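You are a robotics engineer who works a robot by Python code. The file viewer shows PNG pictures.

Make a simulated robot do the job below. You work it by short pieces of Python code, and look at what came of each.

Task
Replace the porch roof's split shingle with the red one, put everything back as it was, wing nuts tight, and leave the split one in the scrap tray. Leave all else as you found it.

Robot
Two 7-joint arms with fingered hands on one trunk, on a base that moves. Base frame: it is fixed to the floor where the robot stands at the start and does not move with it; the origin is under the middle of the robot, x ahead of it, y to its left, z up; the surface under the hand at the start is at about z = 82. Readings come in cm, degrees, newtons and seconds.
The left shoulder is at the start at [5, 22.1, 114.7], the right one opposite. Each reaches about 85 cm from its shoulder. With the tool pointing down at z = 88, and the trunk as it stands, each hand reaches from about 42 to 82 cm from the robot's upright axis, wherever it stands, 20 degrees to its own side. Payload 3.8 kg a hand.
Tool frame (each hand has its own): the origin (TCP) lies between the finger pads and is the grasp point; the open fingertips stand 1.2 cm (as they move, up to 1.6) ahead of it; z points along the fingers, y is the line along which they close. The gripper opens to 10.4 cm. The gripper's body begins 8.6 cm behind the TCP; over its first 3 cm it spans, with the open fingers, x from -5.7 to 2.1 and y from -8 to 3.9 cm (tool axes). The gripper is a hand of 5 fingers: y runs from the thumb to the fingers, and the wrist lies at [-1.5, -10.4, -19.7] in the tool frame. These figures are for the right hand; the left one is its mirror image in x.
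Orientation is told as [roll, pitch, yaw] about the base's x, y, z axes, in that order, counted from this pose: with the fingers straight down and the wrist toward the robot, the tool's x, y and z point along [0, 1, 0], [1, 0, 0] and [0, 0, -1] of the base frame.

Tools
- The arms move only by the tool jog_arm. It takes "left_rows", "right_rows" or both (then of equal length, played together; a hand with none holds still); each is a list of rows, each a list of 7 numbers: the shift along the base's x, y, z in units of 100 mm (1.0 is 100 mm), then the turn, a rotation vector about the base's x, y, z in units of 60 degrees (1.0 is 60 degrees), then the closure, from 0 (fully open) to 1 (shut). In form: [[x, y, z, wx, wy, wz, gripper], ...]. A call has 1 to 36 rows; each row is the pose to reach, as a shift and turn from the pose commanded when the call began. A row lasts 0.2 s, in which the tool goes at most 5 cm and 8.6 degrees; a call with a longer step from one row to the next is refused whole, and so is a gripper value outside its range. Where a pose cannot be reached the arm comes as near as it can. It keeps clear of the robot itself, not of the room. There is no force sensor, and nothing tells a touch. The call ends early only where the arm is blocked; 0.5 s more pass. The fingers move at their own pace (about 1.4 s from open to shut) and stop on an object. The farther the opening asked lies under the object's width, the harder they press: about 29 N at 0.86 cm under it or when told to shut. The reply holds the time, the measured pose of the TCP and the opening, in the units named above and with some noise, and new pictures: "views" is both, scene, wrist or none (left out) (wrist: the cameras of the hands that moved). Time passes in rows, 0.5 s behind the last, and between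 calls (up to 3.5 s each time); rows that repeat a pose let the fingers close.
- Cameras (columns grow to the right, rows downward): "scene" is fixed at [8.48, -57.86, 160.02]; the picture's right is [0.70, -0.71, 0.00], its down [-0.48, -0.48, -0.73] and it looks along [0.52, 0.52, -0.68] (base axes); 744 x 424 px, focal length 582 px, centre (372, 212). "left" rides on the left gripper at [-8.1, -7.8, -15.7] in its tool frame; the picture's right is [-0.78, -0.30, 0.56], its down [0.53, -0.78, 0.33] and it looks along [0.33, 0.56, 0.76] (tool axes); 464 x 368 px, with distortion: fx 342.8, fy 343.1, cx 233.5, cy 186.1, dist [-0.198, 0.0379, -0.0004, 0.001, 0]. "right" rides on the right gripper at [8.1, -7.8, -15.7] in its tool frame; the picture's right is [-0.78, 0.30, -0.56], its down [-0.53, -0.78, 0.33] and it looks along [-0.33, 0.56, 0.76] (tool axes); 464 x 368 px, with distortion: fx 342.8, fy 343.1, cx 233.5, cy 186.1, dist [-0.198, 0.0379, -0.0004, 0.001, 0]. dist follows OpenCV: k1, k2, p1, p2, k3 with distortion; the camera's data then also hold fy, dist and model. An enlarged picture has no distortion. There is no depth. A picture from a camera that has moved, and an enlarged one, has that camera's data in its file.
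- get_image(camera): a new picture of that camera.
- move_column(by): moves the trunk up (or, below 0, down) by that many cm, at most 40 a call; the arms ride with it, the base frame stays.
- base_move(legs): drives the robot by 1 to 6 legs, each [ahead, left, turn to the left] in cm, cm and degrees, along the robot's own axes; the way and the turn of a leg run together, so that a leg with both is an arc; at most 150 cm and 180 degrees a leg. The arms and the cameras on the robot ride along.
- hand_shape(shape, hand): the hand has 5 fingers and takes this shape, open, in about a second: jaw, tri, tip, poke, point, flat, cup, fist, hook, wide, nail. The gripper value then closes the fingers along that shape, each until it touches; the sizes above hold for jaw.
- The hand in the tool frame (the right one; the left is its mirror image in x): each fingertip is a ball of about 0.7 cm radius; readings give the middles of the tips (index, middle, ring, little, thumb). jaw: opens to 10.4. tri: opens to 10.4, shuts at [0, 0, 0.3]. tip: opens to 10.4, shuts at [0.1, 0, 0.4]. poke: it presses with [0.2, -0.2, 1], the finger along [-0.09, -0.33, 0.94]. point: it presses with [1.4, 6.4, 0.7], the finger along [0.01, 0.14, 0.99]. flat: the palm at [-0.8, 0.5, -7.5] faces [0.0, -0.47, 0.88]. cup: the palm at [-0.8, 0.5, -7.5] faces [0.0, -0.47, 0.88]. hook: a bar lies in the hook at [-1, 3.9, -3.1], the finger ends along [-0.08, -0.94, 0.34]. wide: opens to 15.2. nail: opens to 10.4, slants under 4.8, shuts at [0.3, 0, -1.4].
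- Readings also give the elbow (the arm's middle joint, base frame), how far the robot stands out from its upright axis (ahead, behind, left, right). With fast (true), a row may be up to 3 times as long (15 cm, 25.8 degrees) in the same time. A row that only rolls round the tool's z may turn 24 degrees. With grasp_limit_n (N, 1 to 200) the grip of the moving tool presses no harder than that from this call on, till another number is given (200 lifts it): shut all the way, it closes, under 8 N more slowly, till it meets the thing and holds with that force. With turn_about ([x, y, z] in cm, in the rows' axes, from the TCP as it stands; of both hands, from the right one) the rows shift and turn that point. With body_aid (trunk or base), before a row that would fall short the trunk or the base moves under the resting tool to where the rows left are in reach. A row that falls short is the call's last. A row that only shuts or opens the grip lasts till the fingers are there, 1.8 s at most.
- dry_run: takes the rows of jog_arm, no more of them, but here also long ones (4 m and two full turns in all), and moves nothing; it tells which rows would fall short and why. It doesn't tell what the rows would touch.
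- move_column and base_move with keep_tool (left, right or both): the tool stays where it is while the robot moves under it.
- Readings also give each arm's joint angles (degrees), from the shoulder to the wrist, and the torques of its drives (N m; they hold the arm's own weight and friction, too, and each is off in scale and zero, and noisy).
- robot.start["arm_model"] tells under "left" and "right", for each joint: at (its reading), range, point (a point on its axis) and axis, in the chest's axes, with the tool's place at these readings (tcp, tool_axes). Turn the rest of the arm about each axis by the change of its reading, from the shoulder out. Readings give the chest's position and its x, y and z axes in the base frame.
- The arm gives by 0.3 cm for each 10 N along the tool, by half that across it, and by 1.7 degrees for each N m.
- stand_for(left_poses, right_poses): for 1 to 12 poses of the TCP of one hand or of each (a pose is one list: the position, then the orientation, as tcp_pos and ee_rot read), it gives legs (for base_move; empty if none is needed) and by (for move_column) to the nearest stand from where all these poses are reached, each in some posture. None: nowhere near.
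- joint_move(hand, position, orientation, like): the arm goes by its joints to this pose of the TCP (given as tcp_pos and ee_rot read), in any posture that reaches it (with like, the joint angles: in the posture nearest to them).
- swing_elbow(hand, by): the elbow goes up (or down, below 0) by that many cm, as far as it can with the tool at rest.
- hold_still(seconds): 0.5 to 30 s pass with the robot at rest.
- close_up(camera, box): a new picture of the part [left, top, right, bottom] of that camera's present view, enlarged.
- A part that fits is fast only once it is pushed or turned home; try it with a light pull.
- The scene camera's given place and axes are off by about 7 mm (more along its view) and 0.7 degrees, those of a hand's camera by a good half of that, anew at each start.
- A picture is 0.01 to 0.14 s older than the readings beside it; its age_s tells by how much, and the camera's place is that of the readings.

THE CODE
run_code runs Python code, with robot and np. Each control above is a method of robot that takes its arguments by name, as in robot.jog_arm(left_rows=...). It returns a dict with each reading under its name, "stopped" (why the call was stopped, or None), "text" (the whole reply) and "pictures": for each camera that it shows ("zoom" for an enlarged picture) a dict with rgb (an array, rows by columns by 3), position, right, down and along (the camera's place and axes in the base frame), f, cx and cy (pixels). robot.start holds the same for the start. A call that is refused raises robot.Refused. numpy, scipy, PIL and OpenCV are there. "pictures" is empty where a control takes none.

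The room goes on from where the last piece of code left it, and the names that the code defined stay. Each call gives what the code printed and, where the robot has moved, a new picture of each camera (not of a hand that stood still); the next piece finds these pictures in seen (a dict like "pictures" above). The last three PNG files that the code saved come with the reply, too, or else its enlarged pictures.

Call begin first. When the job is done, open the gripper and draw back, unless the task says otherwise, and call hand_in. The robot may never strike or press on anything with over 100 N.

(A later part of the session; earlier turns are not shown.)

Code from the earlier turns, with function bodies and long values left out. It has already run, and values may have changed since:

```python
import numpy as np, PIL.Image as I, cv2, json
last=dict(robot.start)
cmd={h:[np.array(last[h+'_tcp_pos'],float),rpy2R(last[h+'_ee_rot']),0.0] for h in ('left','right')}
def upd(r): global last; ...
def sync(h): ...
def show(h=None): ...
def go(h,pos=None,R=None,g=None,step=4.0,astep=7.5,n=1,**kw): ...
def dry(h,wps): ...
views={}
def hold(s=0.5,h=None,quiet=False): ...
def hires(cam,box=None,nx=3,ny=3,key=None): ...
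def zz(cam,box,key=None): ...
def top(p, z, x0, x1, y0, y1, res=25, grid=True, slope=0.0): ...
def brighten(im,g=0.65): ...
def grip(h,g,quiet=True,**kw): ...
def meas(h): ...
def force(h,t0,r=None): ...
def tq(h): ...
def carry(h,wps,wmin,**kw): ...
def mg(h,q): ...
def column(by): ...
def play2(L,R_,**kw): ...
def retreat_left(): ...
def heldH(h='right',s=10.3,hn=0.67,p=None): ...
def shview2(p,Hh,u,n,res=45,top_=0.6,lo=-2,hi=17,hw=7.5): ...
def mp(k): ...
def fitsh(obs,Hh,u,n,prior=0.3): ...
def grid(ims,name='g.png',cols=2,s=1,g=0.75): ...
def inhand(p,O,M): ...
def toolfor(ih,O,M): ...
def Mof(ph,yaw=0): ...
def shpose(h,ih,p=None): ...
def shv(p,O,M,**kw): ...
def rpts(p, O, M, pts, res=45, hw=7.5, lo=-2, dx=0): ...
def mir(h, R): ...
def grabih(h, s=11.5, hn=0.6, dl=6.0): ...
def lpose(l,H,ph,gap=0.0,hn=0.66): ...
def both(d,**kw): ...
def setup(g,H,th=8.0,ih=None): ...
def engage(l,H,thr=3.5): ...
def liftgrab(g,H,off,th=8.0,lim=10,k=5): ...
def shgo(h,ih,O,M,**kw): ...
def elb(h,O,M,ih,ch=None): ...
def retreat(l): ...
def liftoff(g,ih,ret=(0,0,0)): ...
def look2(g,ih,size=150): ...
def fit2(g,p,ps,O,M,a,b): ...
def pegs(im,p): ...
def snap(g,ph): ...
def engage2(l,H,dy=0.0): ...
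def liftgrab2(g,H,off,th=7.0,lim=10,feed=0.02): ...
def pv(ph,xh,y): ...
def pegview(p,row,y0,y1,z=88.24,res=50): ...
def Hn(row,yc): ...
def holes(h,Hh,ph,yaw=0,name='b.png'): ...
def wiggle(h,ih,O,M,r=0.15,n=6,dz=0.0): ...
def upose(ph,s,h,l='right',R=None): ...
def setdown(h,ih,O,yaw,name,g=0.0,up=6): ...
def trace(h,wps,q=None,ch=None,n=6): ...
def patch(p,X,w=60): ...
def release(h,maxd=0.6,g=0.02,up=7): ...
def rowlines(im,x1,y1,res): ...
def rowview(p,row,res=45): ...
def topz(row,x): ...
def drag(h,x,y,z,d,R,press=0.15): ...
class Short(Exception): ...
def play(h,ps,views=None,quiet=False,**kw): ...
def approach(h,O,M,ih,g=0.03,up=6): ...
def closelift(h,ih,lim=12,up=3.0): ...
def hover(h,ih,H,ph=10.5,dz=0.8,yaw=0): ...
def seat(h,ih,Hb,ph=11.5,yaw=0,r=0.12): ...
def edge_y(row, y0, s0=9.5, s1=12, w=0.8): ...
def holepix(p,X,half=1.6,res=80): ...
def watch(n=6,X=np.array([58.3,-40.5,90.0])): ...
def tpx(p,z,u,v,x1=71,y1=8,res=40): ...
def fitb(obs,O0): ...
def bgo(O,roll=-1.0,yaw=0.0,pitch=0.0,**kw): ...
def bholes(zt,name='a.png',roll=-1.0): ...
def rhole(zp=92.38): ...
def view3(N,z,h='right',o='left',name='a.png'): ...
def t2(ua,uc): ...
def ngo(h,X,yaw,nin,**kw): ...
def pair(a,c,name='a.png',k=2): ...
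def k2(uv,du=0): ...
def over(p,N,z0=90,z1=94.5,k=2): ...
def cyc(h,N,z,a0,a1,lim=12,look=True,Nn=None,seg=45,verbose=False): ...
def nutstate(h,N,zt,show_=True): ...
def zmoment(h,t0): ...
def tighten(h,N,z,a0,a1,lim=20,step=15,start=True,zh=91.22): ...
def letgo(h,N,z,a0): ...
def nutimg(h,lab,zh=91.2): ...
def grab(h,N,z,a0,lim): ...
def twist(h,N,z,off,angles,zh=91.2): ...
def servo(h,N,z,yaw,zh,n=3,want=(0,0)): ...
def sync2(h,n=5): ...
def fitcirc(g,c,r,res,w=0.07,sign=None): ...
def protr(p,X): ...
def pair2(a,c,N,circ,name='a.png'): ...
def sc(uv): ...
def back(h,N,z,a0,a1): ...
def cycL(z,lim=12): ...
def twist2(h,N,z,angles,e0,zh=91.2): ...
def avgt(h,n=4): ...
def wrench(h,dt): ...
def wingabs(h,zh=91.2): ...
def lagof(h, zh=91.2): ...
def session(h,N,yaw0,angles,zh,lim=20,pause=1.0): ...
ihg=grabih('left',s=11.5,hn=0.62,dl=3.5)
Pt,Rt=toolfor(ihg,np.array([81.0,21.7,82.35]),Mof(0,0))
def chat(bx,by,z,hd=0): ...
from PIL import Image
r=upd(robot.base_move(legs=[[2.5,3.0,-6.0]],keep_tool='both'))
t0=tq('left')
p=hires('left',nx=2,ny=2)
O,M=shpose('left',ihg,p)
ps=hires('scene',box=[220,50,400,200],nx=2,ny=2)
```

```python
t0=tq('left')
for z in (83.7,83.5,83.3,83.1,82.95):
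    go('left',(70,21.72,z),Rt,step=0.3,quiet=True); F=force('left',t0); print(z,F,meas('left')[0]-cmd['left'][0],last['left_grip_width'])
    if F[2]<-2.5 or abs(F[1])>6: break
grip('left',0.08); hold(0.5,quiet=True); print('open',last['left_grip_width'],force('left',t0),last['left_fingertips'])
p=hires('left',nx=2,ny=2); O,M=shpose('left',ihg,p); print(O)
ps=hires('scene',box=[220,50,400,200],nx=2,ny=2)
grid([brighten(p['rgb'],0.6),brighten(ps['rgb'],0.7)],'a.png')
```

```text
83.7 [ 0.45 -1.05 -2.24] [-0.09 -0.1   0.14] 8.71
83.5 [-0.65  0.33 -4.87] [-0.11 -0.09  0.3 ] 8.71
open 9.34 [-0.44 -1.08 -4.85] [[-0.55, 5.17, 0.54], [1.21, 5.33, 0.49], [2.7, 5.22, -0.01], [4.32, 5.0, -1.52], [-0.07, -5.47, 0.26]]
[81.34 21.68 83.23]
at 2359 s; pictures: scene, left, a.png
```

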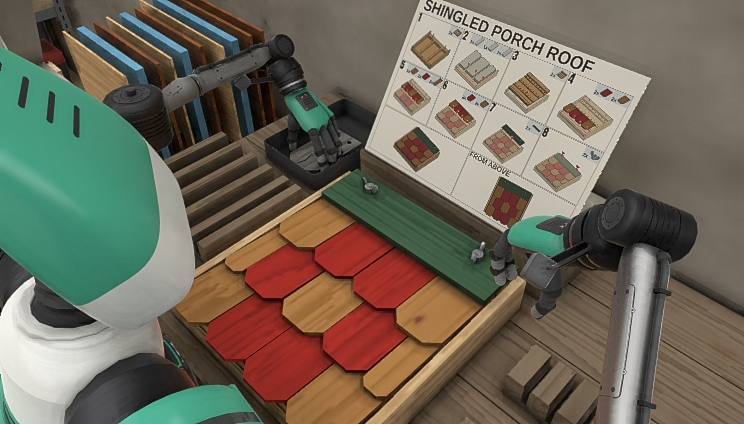

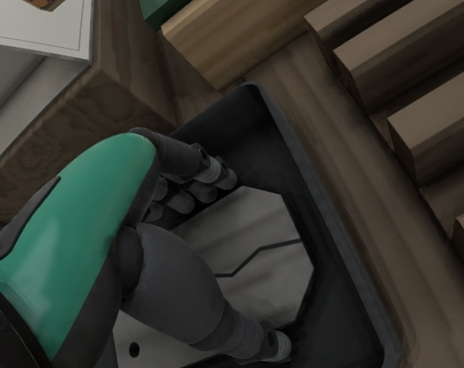

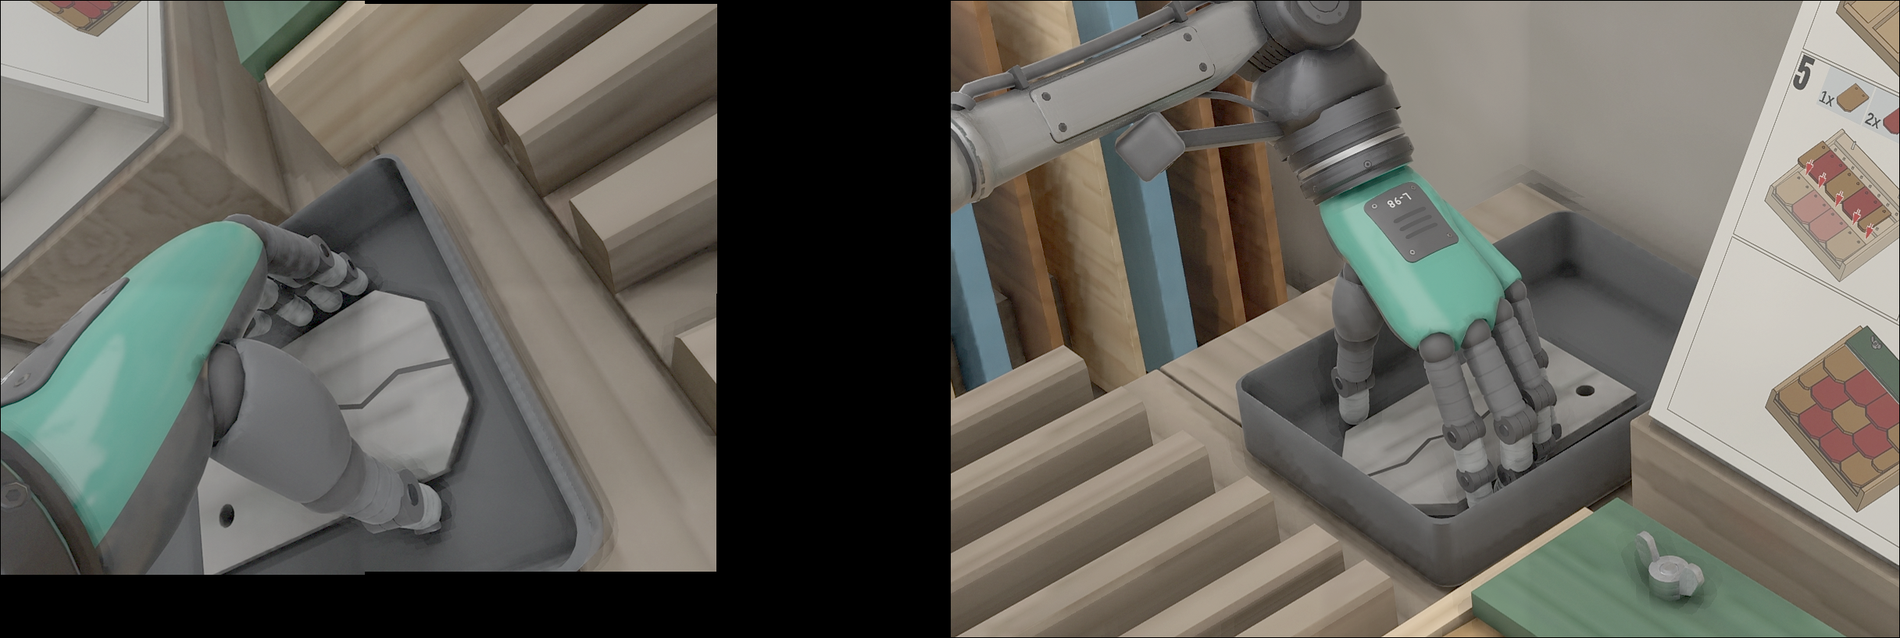

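```python
go('left',(70,21.72,85),Rt,step=0.6,quiet=True)
go('left',(70,21.72,90),Rt,step=1.2,quiet=True)
go('left',(67,21.7,96),Rt,step=2,quiet=True); hold(0.5,'left'); print(last['left_elbow'])
p=hires('left',nx=2,ny=2)
ps=hires('scene',box=[220,50,400,200],nx=2,ny=2)
grid([brighten(p['rgb'],0.6),brighten(ps['rgb'],0.7),brighten(top(p,82.9,58,90,8,36,res=26),0.6),brighten(top(ps,82.9,58,90,8,36,res=26),0.7)],'a.png')
```

```text
left pos [67.07, 21.51, 95.87] rot [-3.4, -0.1, -90.1] w 9.59 q [113.3, 54.0, -89.4, 51.6, 126.9, -98.7, -79.0] err [ 0.07 -0.19 -0.13] t 2363.4
[37.35, 30.88, 109.91]
at 2363 s; pictures: scene, left, a.png
```

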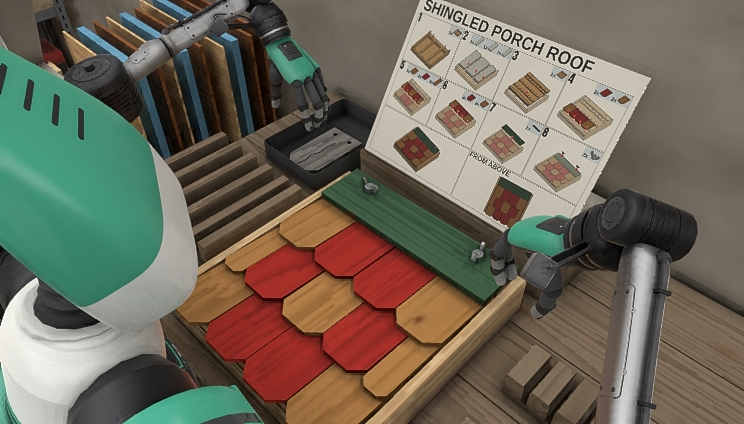

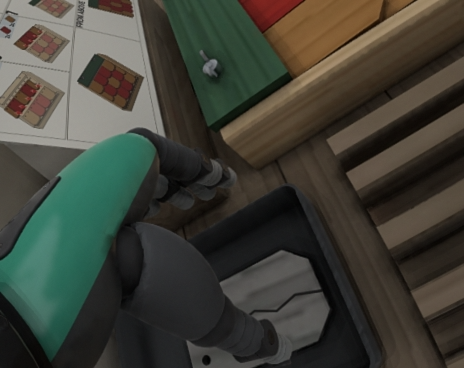

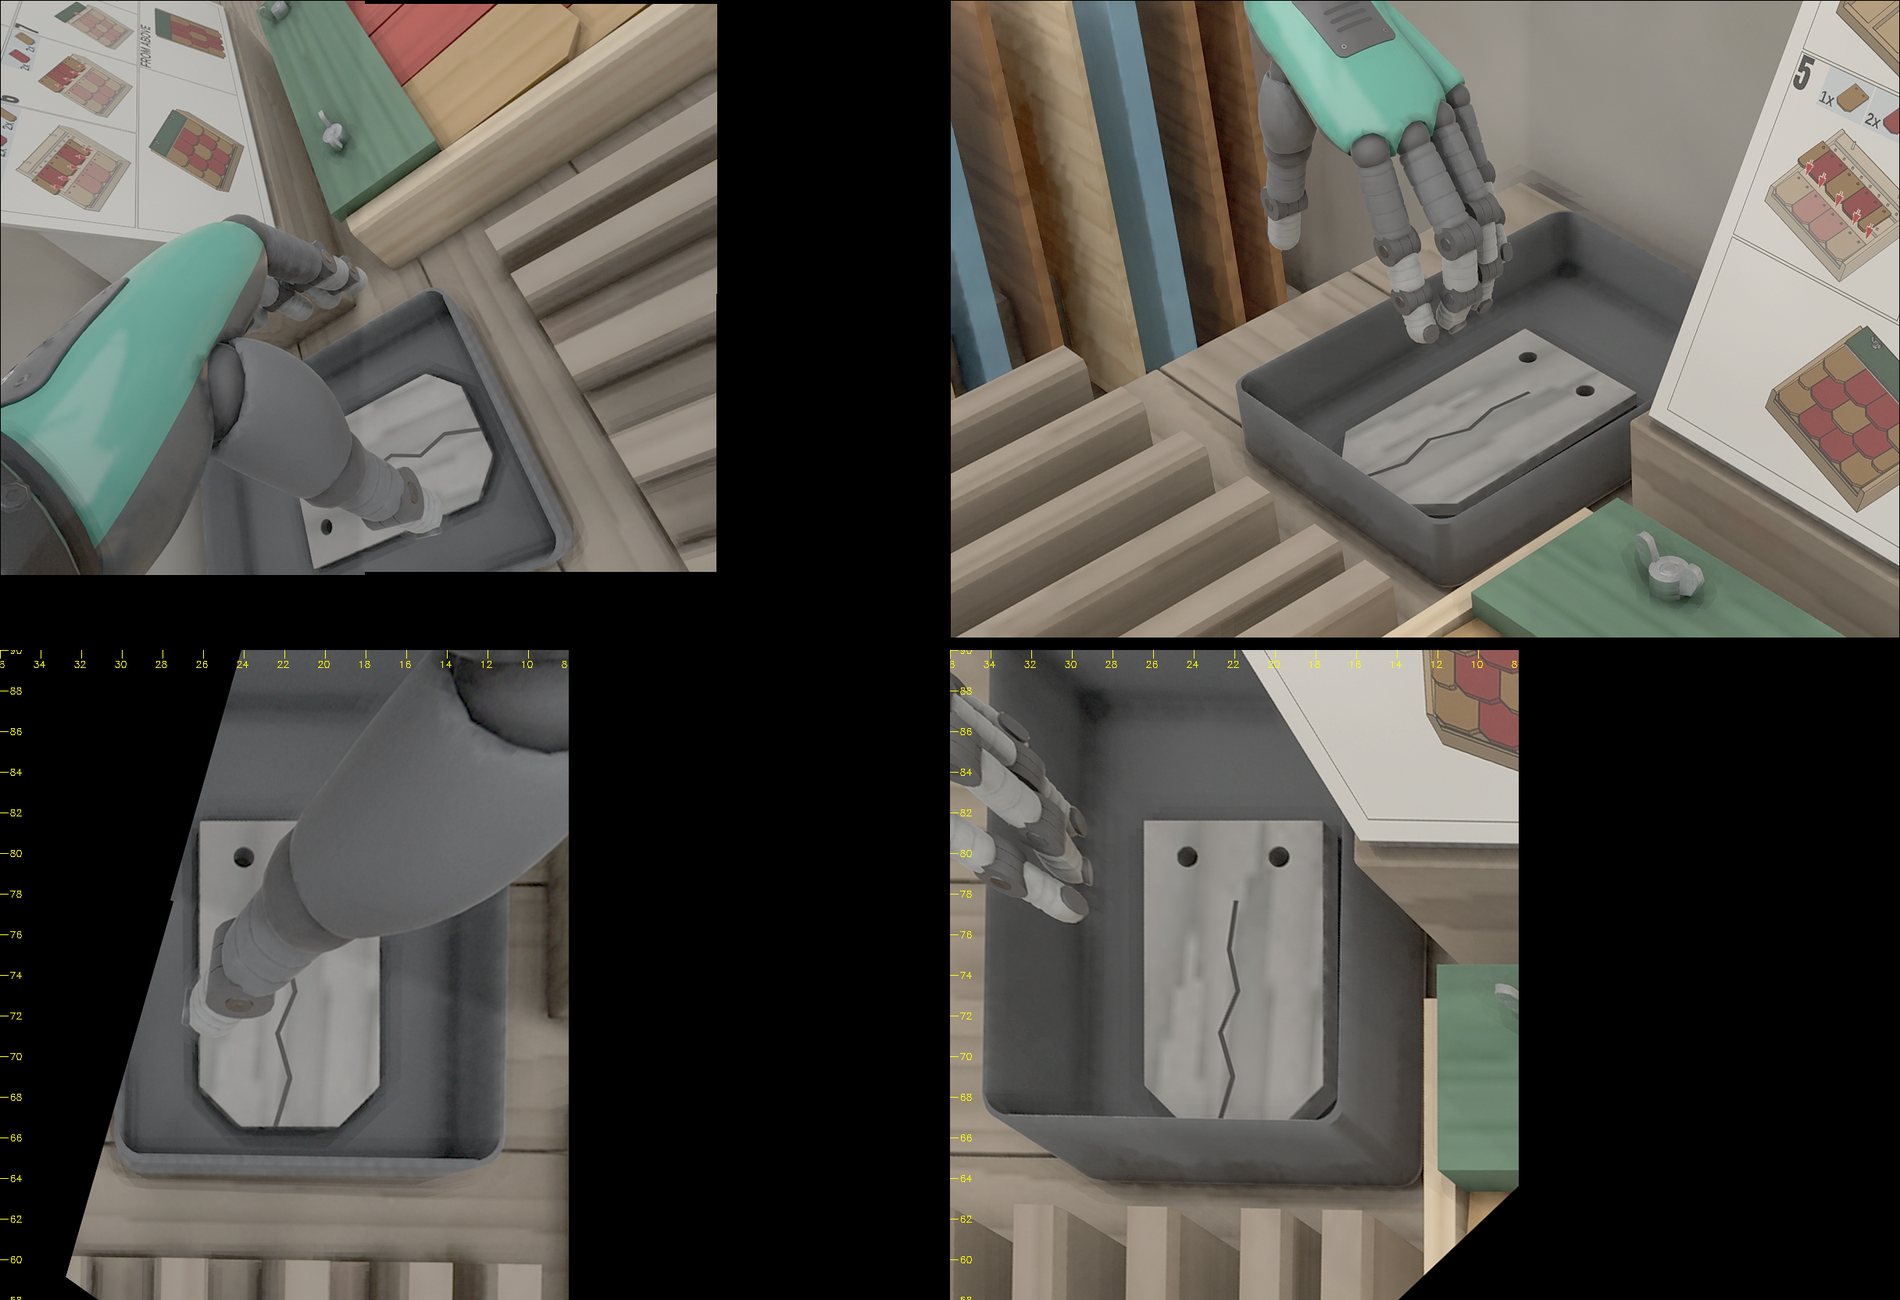

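```python
go('left',(63,18,102),Rt,g=0.0,step=2,quiet=True); print(last['left_elbow'])
r=upd(robot.move_column(by=5)); hold(1.0,quiet=True); print(r['stopped']); sync('left'); sync('right'); show(); print(last['chest position'],last['left_elbow'],last['right_elbow'])
r=upd(robot.base_move(legs=[[-3.5,-3.5,0]])); print(r['stopped']); hold(1.0,quiet=True); sync('left'); sync('right'); show(); print(last['robot x, y, heading'],last['chest position'],last['left_elbow'],last['right_elbow'])
```

```text
[34.85, 33.41, 111.13]
None
left pos [62.99, 17.91, 107.06] rot [-3.3, -0.1, -89.9] w 10.31 q [86.2, 46.1, -34.0, 62.0, 96.9, -115.1, -61.2] err [0. 0. 0.] t 2367.1
right pos [54.19, -38.07, 108.01] rot [0.1, -0.1, 71.7] w 4.81 q [77.5, 46.3, -29.7, 88.8, 98.0, -104.5, -37.1] err [0. 0. 0.] t 2367.1
[7.68, -9.87, 113.18] [37.15, 29.22, 110.0] [27.55, -54.68, 106.8]
None
left pos [59.13, 14.85, 107.08] rot [-3.3, -0.2, -89.8] w 10.31 q [86.2, 46.1, -33.9, 62.0, 96.9, -115.1, -61.2] err [0. 0. 0.] t 2369.7
right pos [50.21, -41.21, 108.04] rot [0.3, 0.0, 71.8] w 4.81 q [77.5, 46.3, -29.8, 88.8, 98.0, -104.7, -37.1] err [0. 0. 0.] t 2369.7
[2.18, -13.02, -5.8] [3.77, -13.2, 113.16] [33.32, 25.93, 109.9] [23.9, -57.54, 106.6]
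at 2370 s; pictures: scene, right, left
```

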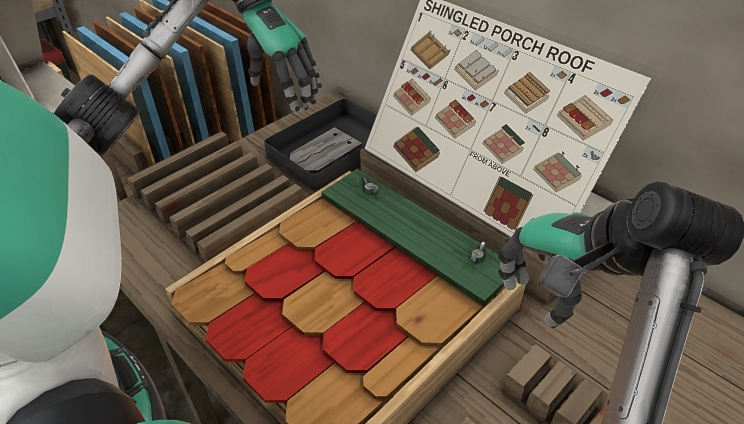

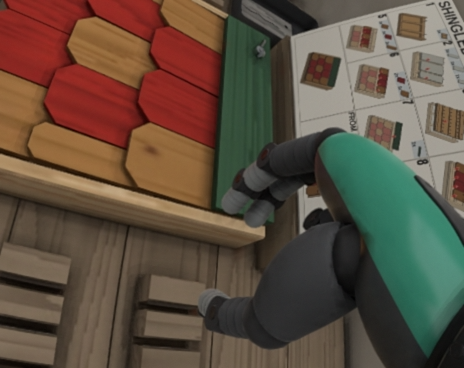

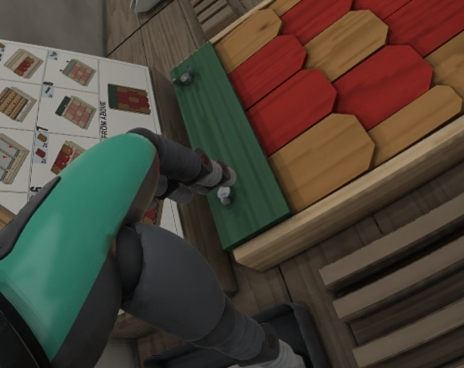

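```python
grip('right',0.0); hold(0.5,quiet=True)
print(list(robot.start['pictures'].keys()), list(views.keys())[:60])
s0=robot.start['pictures']['scene']['rgb']; s1=robot.get_image(camera='scene')['pictures']['scene']['rgb']
im=np.vstack([cv2.resize(s0,None,fx=2,fy=2,interpolation=cv2.INTER_CUBIC),cv2.resize(s1,None,fx=2,fy=2,interpolation=cv2.INTER_CUBIC)])
Image.fromarray(im).save('a.png')
p=hires('scene',box=[150,150,560,424],nx=2,ny=2)
Image.fromarray(p['rgb']).save('b.png'); print(p['rgb'].shape)
```

```text
['scene', 'right', 'left'] ['r1', 'r2', 'r3', 'r6', 'r4', 'r5', 'r7', 's0', 'l1', 'l2', 'l3', 'l4', 'l5', 'l6', 'k1', 'k2', 'n1', 'n2', 'n3', 'n4', 'sh_tri', 'shs_tri', 'sh_tip', 'shs_tip', 'sh_nail', 'shs_nail', 'sh_jaw', 'shs_jaw', 'sb', 'lb', 'rb', 'lt', 's1', 'g_r', 'g_l', 'ridge_in_hand0', 'g_s', 'h_r', 'h_l', 'h_s', 'pg_r', 'pg_l', 'pk', 'pkT3', 's_rack', 's_open', 'sp_a', 'sp_b', 'sp_l']
(831, 1367, 3)
at 2378 s; pictures: scene, right, a.png, b.png
```

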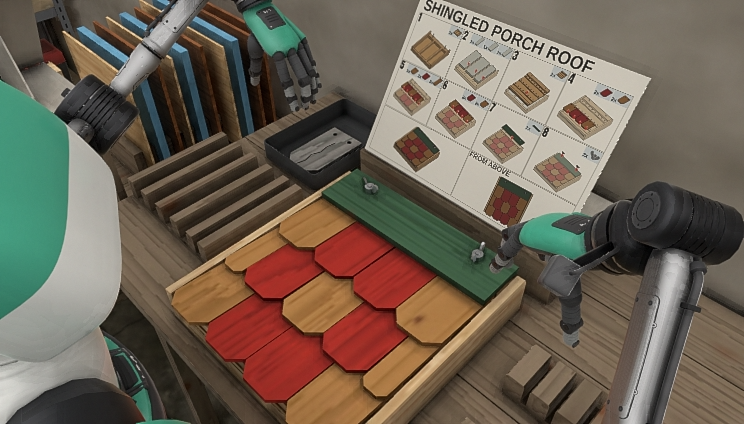

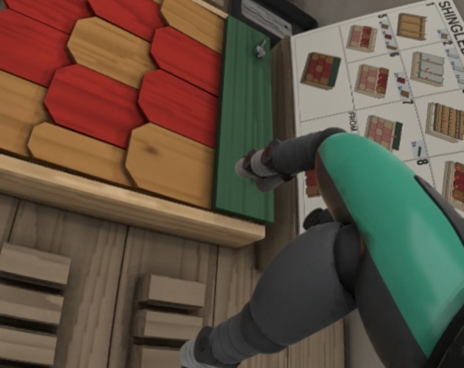

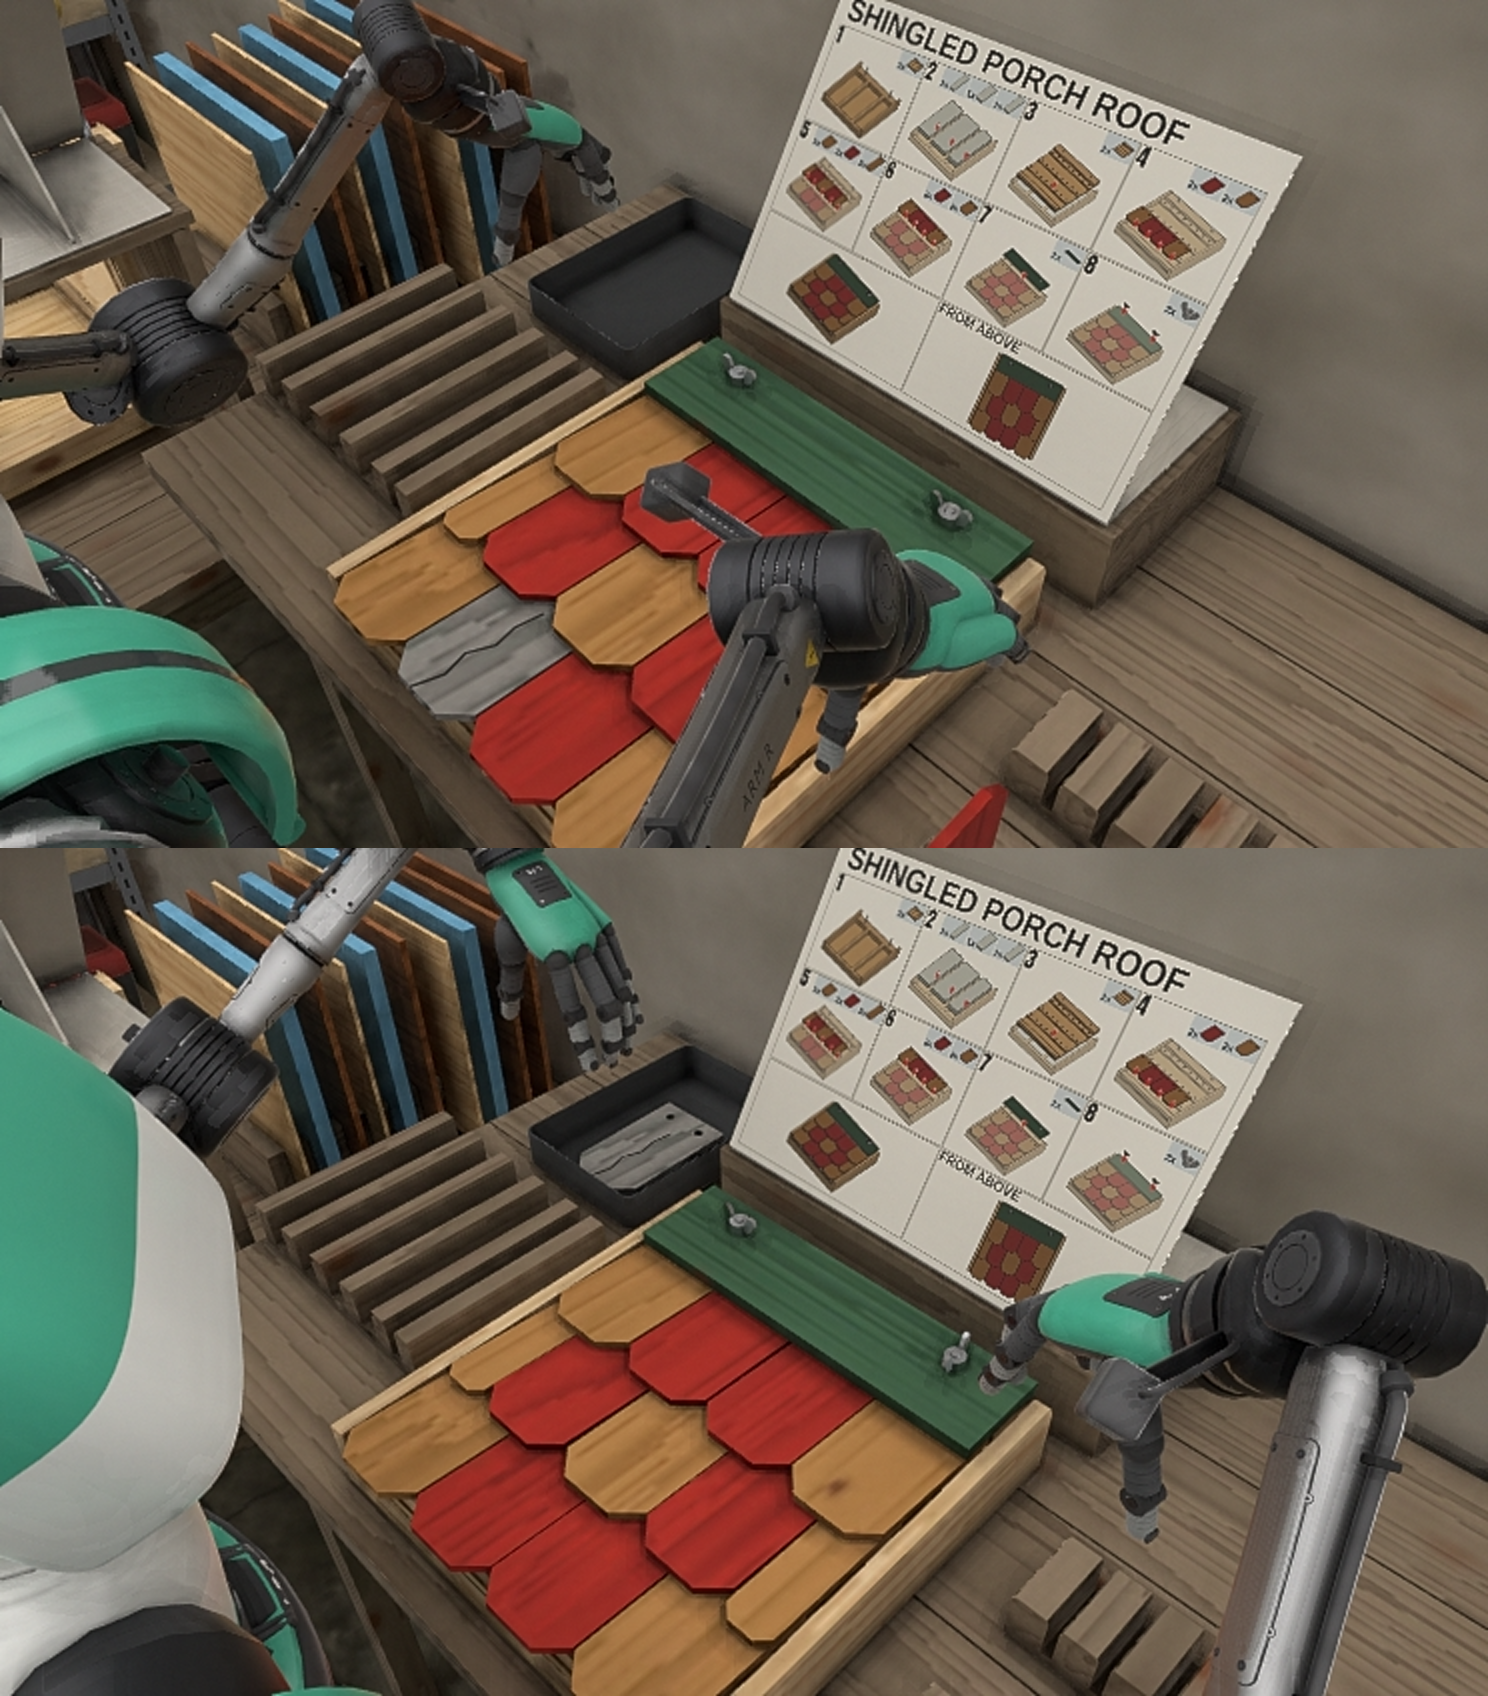

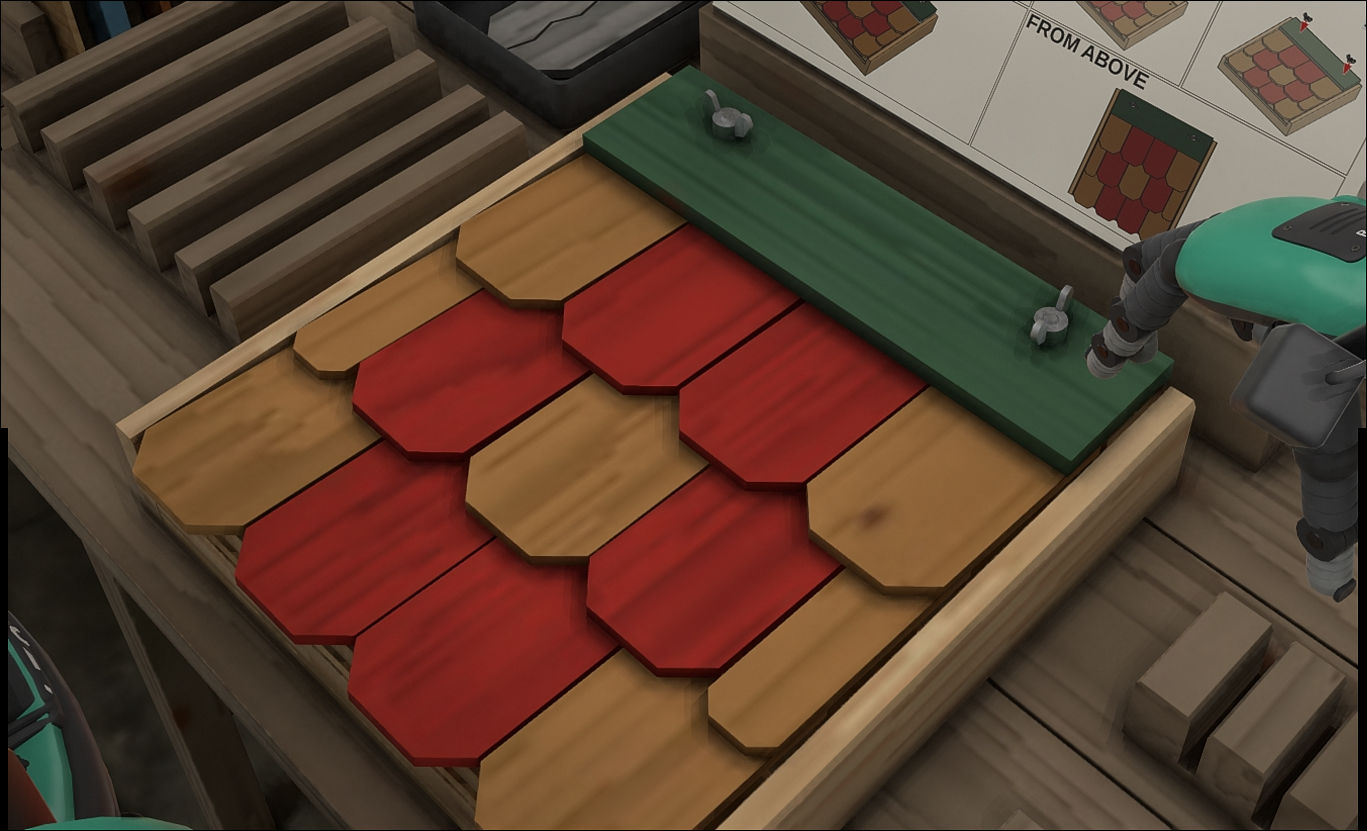

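```python
print(dry('left',[((54,11,109),None),((49,8,110),None)]))
print(dry('right',[((46,-44,110),None),((43,-46,111),None)]))
go('left',(54,11,109),step=2,quiet=True); print(last['left_elbow'])
if last['left_elbow'][1]<33:
    go('left',(49,8,110),step=2,quiet=True); print(last['left_elbow'])
go('right',(44,-46,111),step=2,quiet=True); print(last['right_elbow'])
hold(1.0)
p=hires('scene',box=[150,190,540,424],nx=2,ny=2)
grid([rowview(p,0),rowview(p,1),rowview(p,2)],'a.png',cols=1)
zl=zz('scene',[345,165,400,205]); zr=zz('scene',[450,230,505,270]); zb=zz('scene',[0,0,200,150])
grid([brighten(zl['rgb'],0.7),brighten(zr['rgb'],0.7),zb['rgb'],cv2.resize(s0[0:150,0:200],(zb['rgb'].shape[1],zb['rgb'].shape[0]),interpolation=cv2.INTER_CUBIC)],'b.png')
```

```text
every row is in reach
left fingertips at the last pose, as now bent (base frame): [[48.4, 2.7, 109.6], [50.0, 2.2, 109.5], [51.6, 2.1, 109.8], [53.3, 2.4, 111.6], [48.9, 14.0, 109.7]]
every row is in reach
right fingertips at the last pose, as now bent (base frame): [[44.0, -40.0, 110.8], [45.7, -40.6, 110.7], [45.2, -47.4, 116.6], [46.2, -47.9, 117.3], [41.2, -51.5, 111.0]]
[30.05, 29.51, 110.7]
[28.19, 31.08, 110.33]
[17.89, -62.14, 109.3]
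left pos [49.1, 8.07, 109.96] rot [-3.3, -0.2, -89.8] w 10.31 q [84.2, 61.3, -40.5, 95.3, 117.0, -102.8, -39.8] err [ 0.1   0.07 -0.04] t 2385.7
right pos [44.13, -45.94, 111.12] rot [0.3, 0.0, 71.8] w 9.64 q [78.9, 61.0, -30.1, 95.2, 111.0, -105.0, -37.3] err [0.13 0.06 0.12] t 2385.7
at 2389 s; pictures: scene, right, left, a.png, b.png
```

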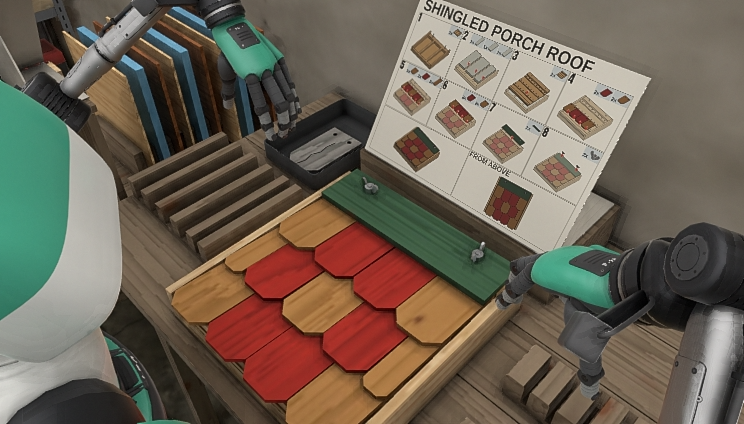

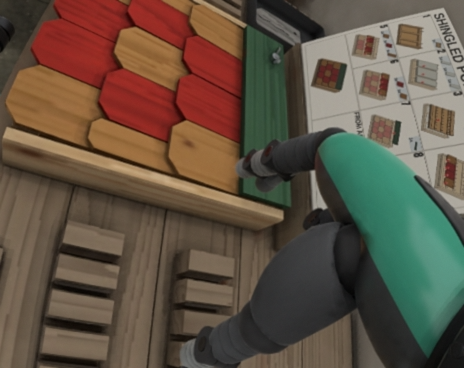

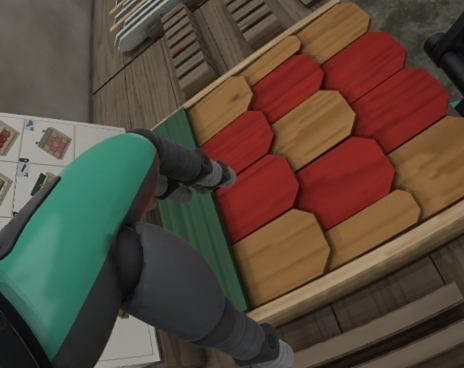

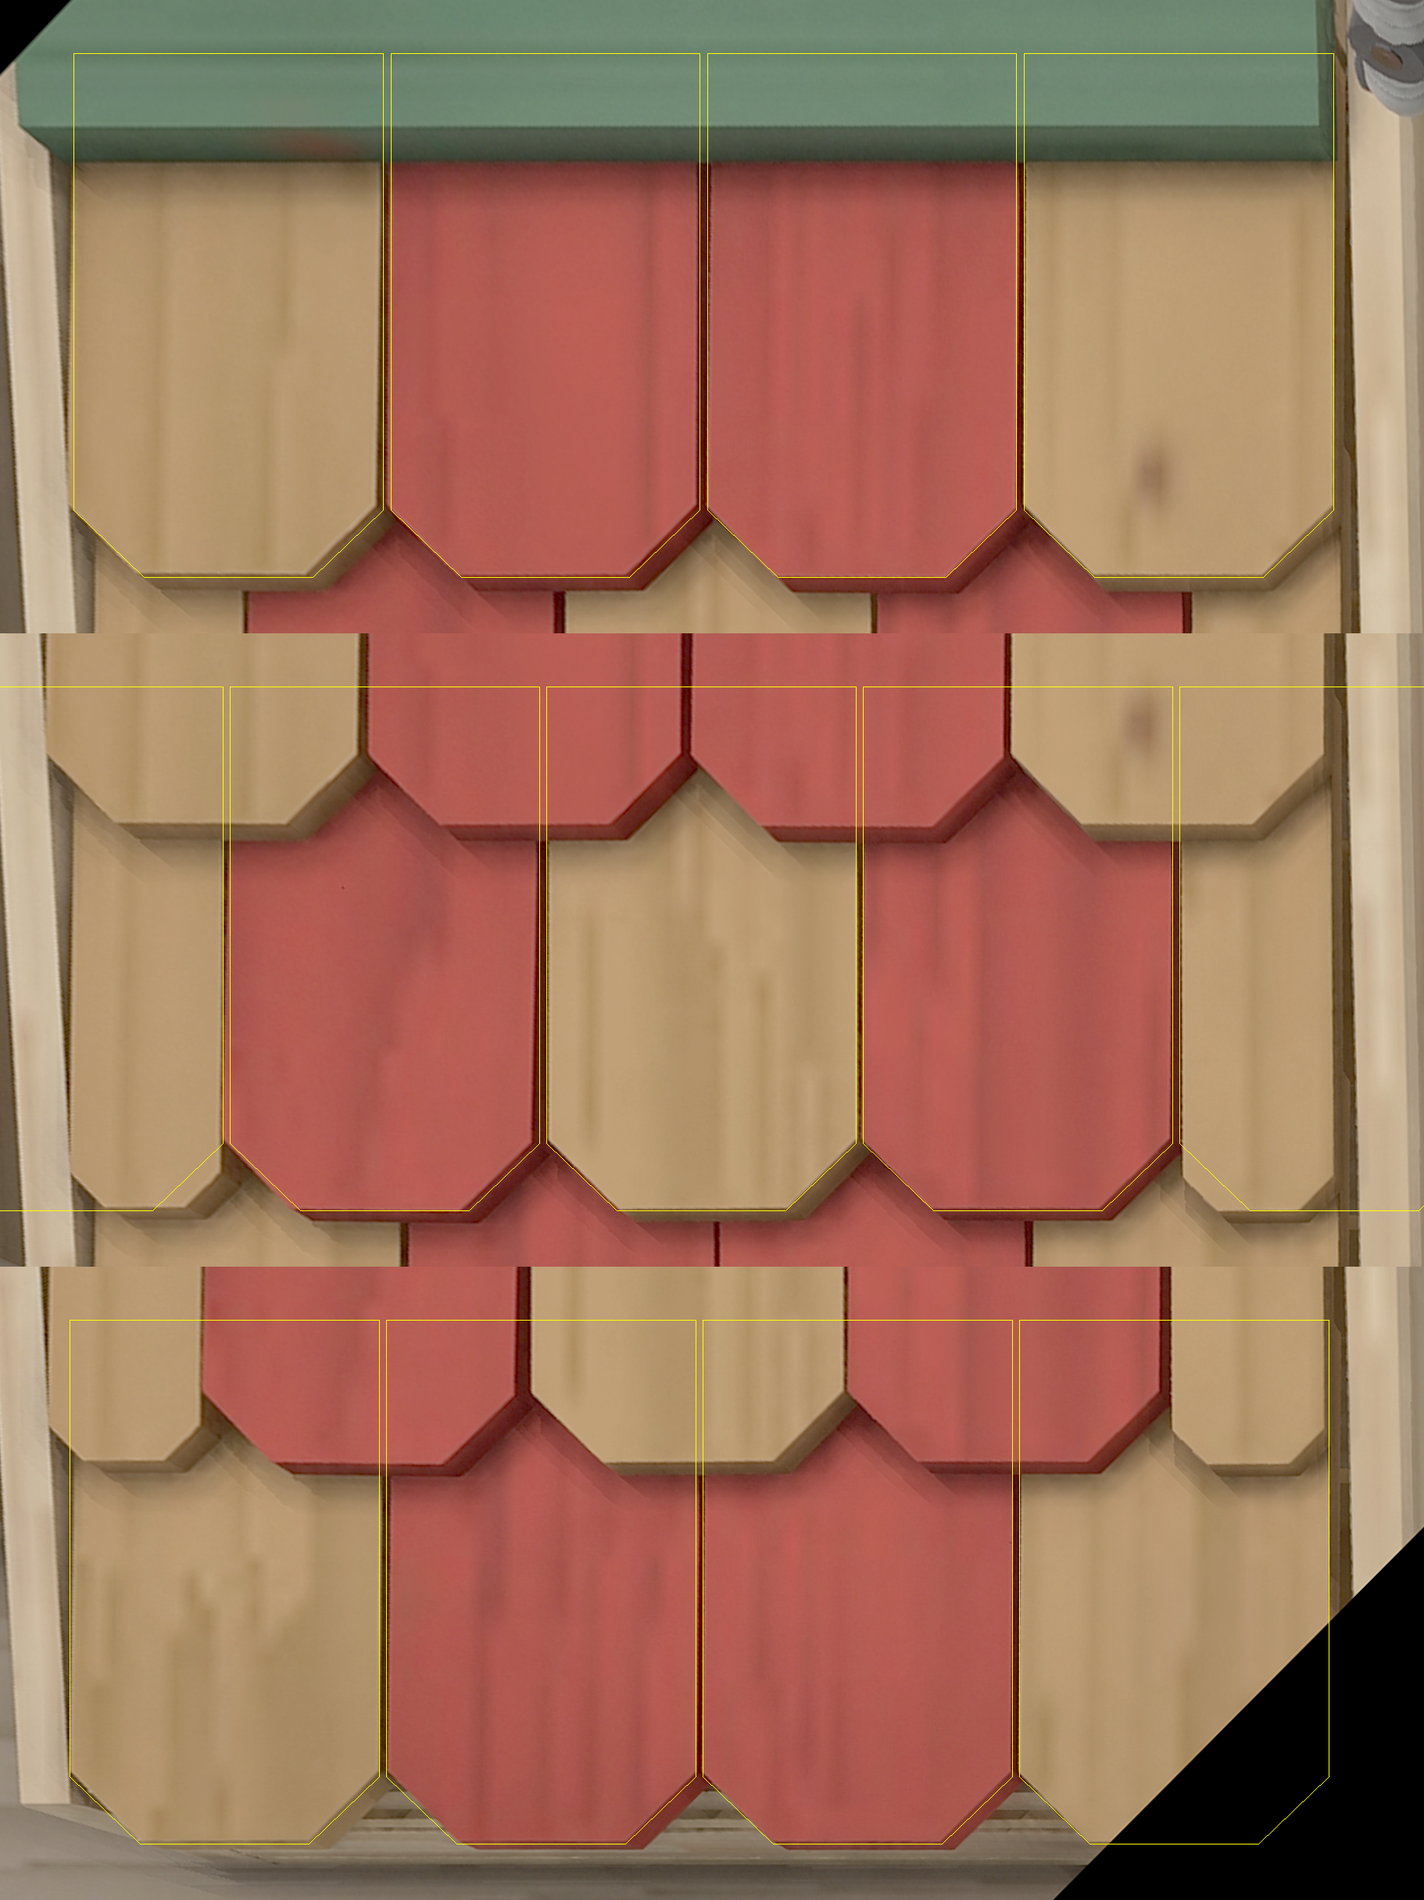

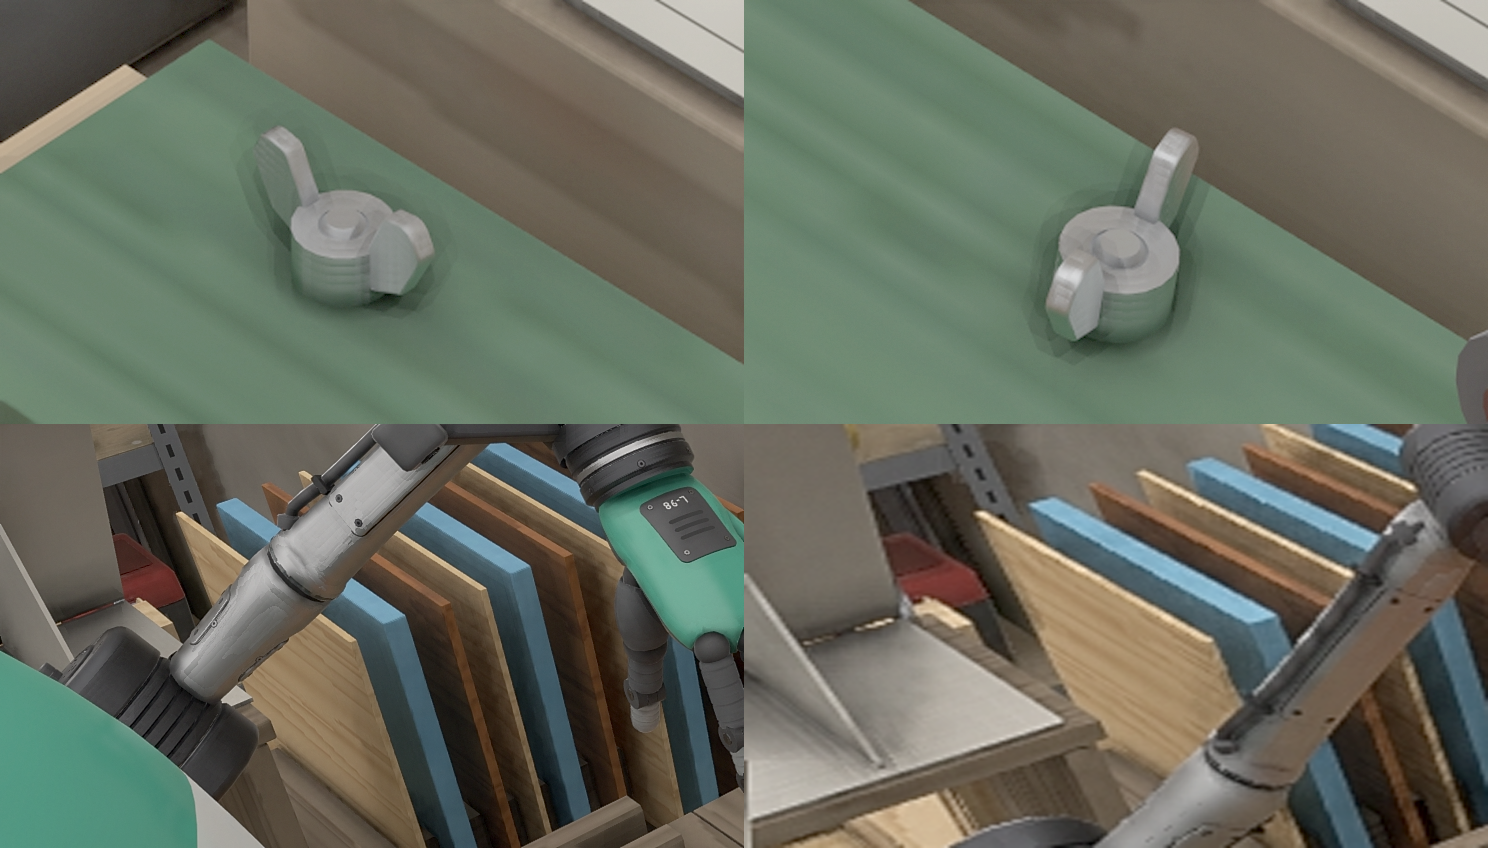

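Request:
hand_in()

```text
Handed in.
```

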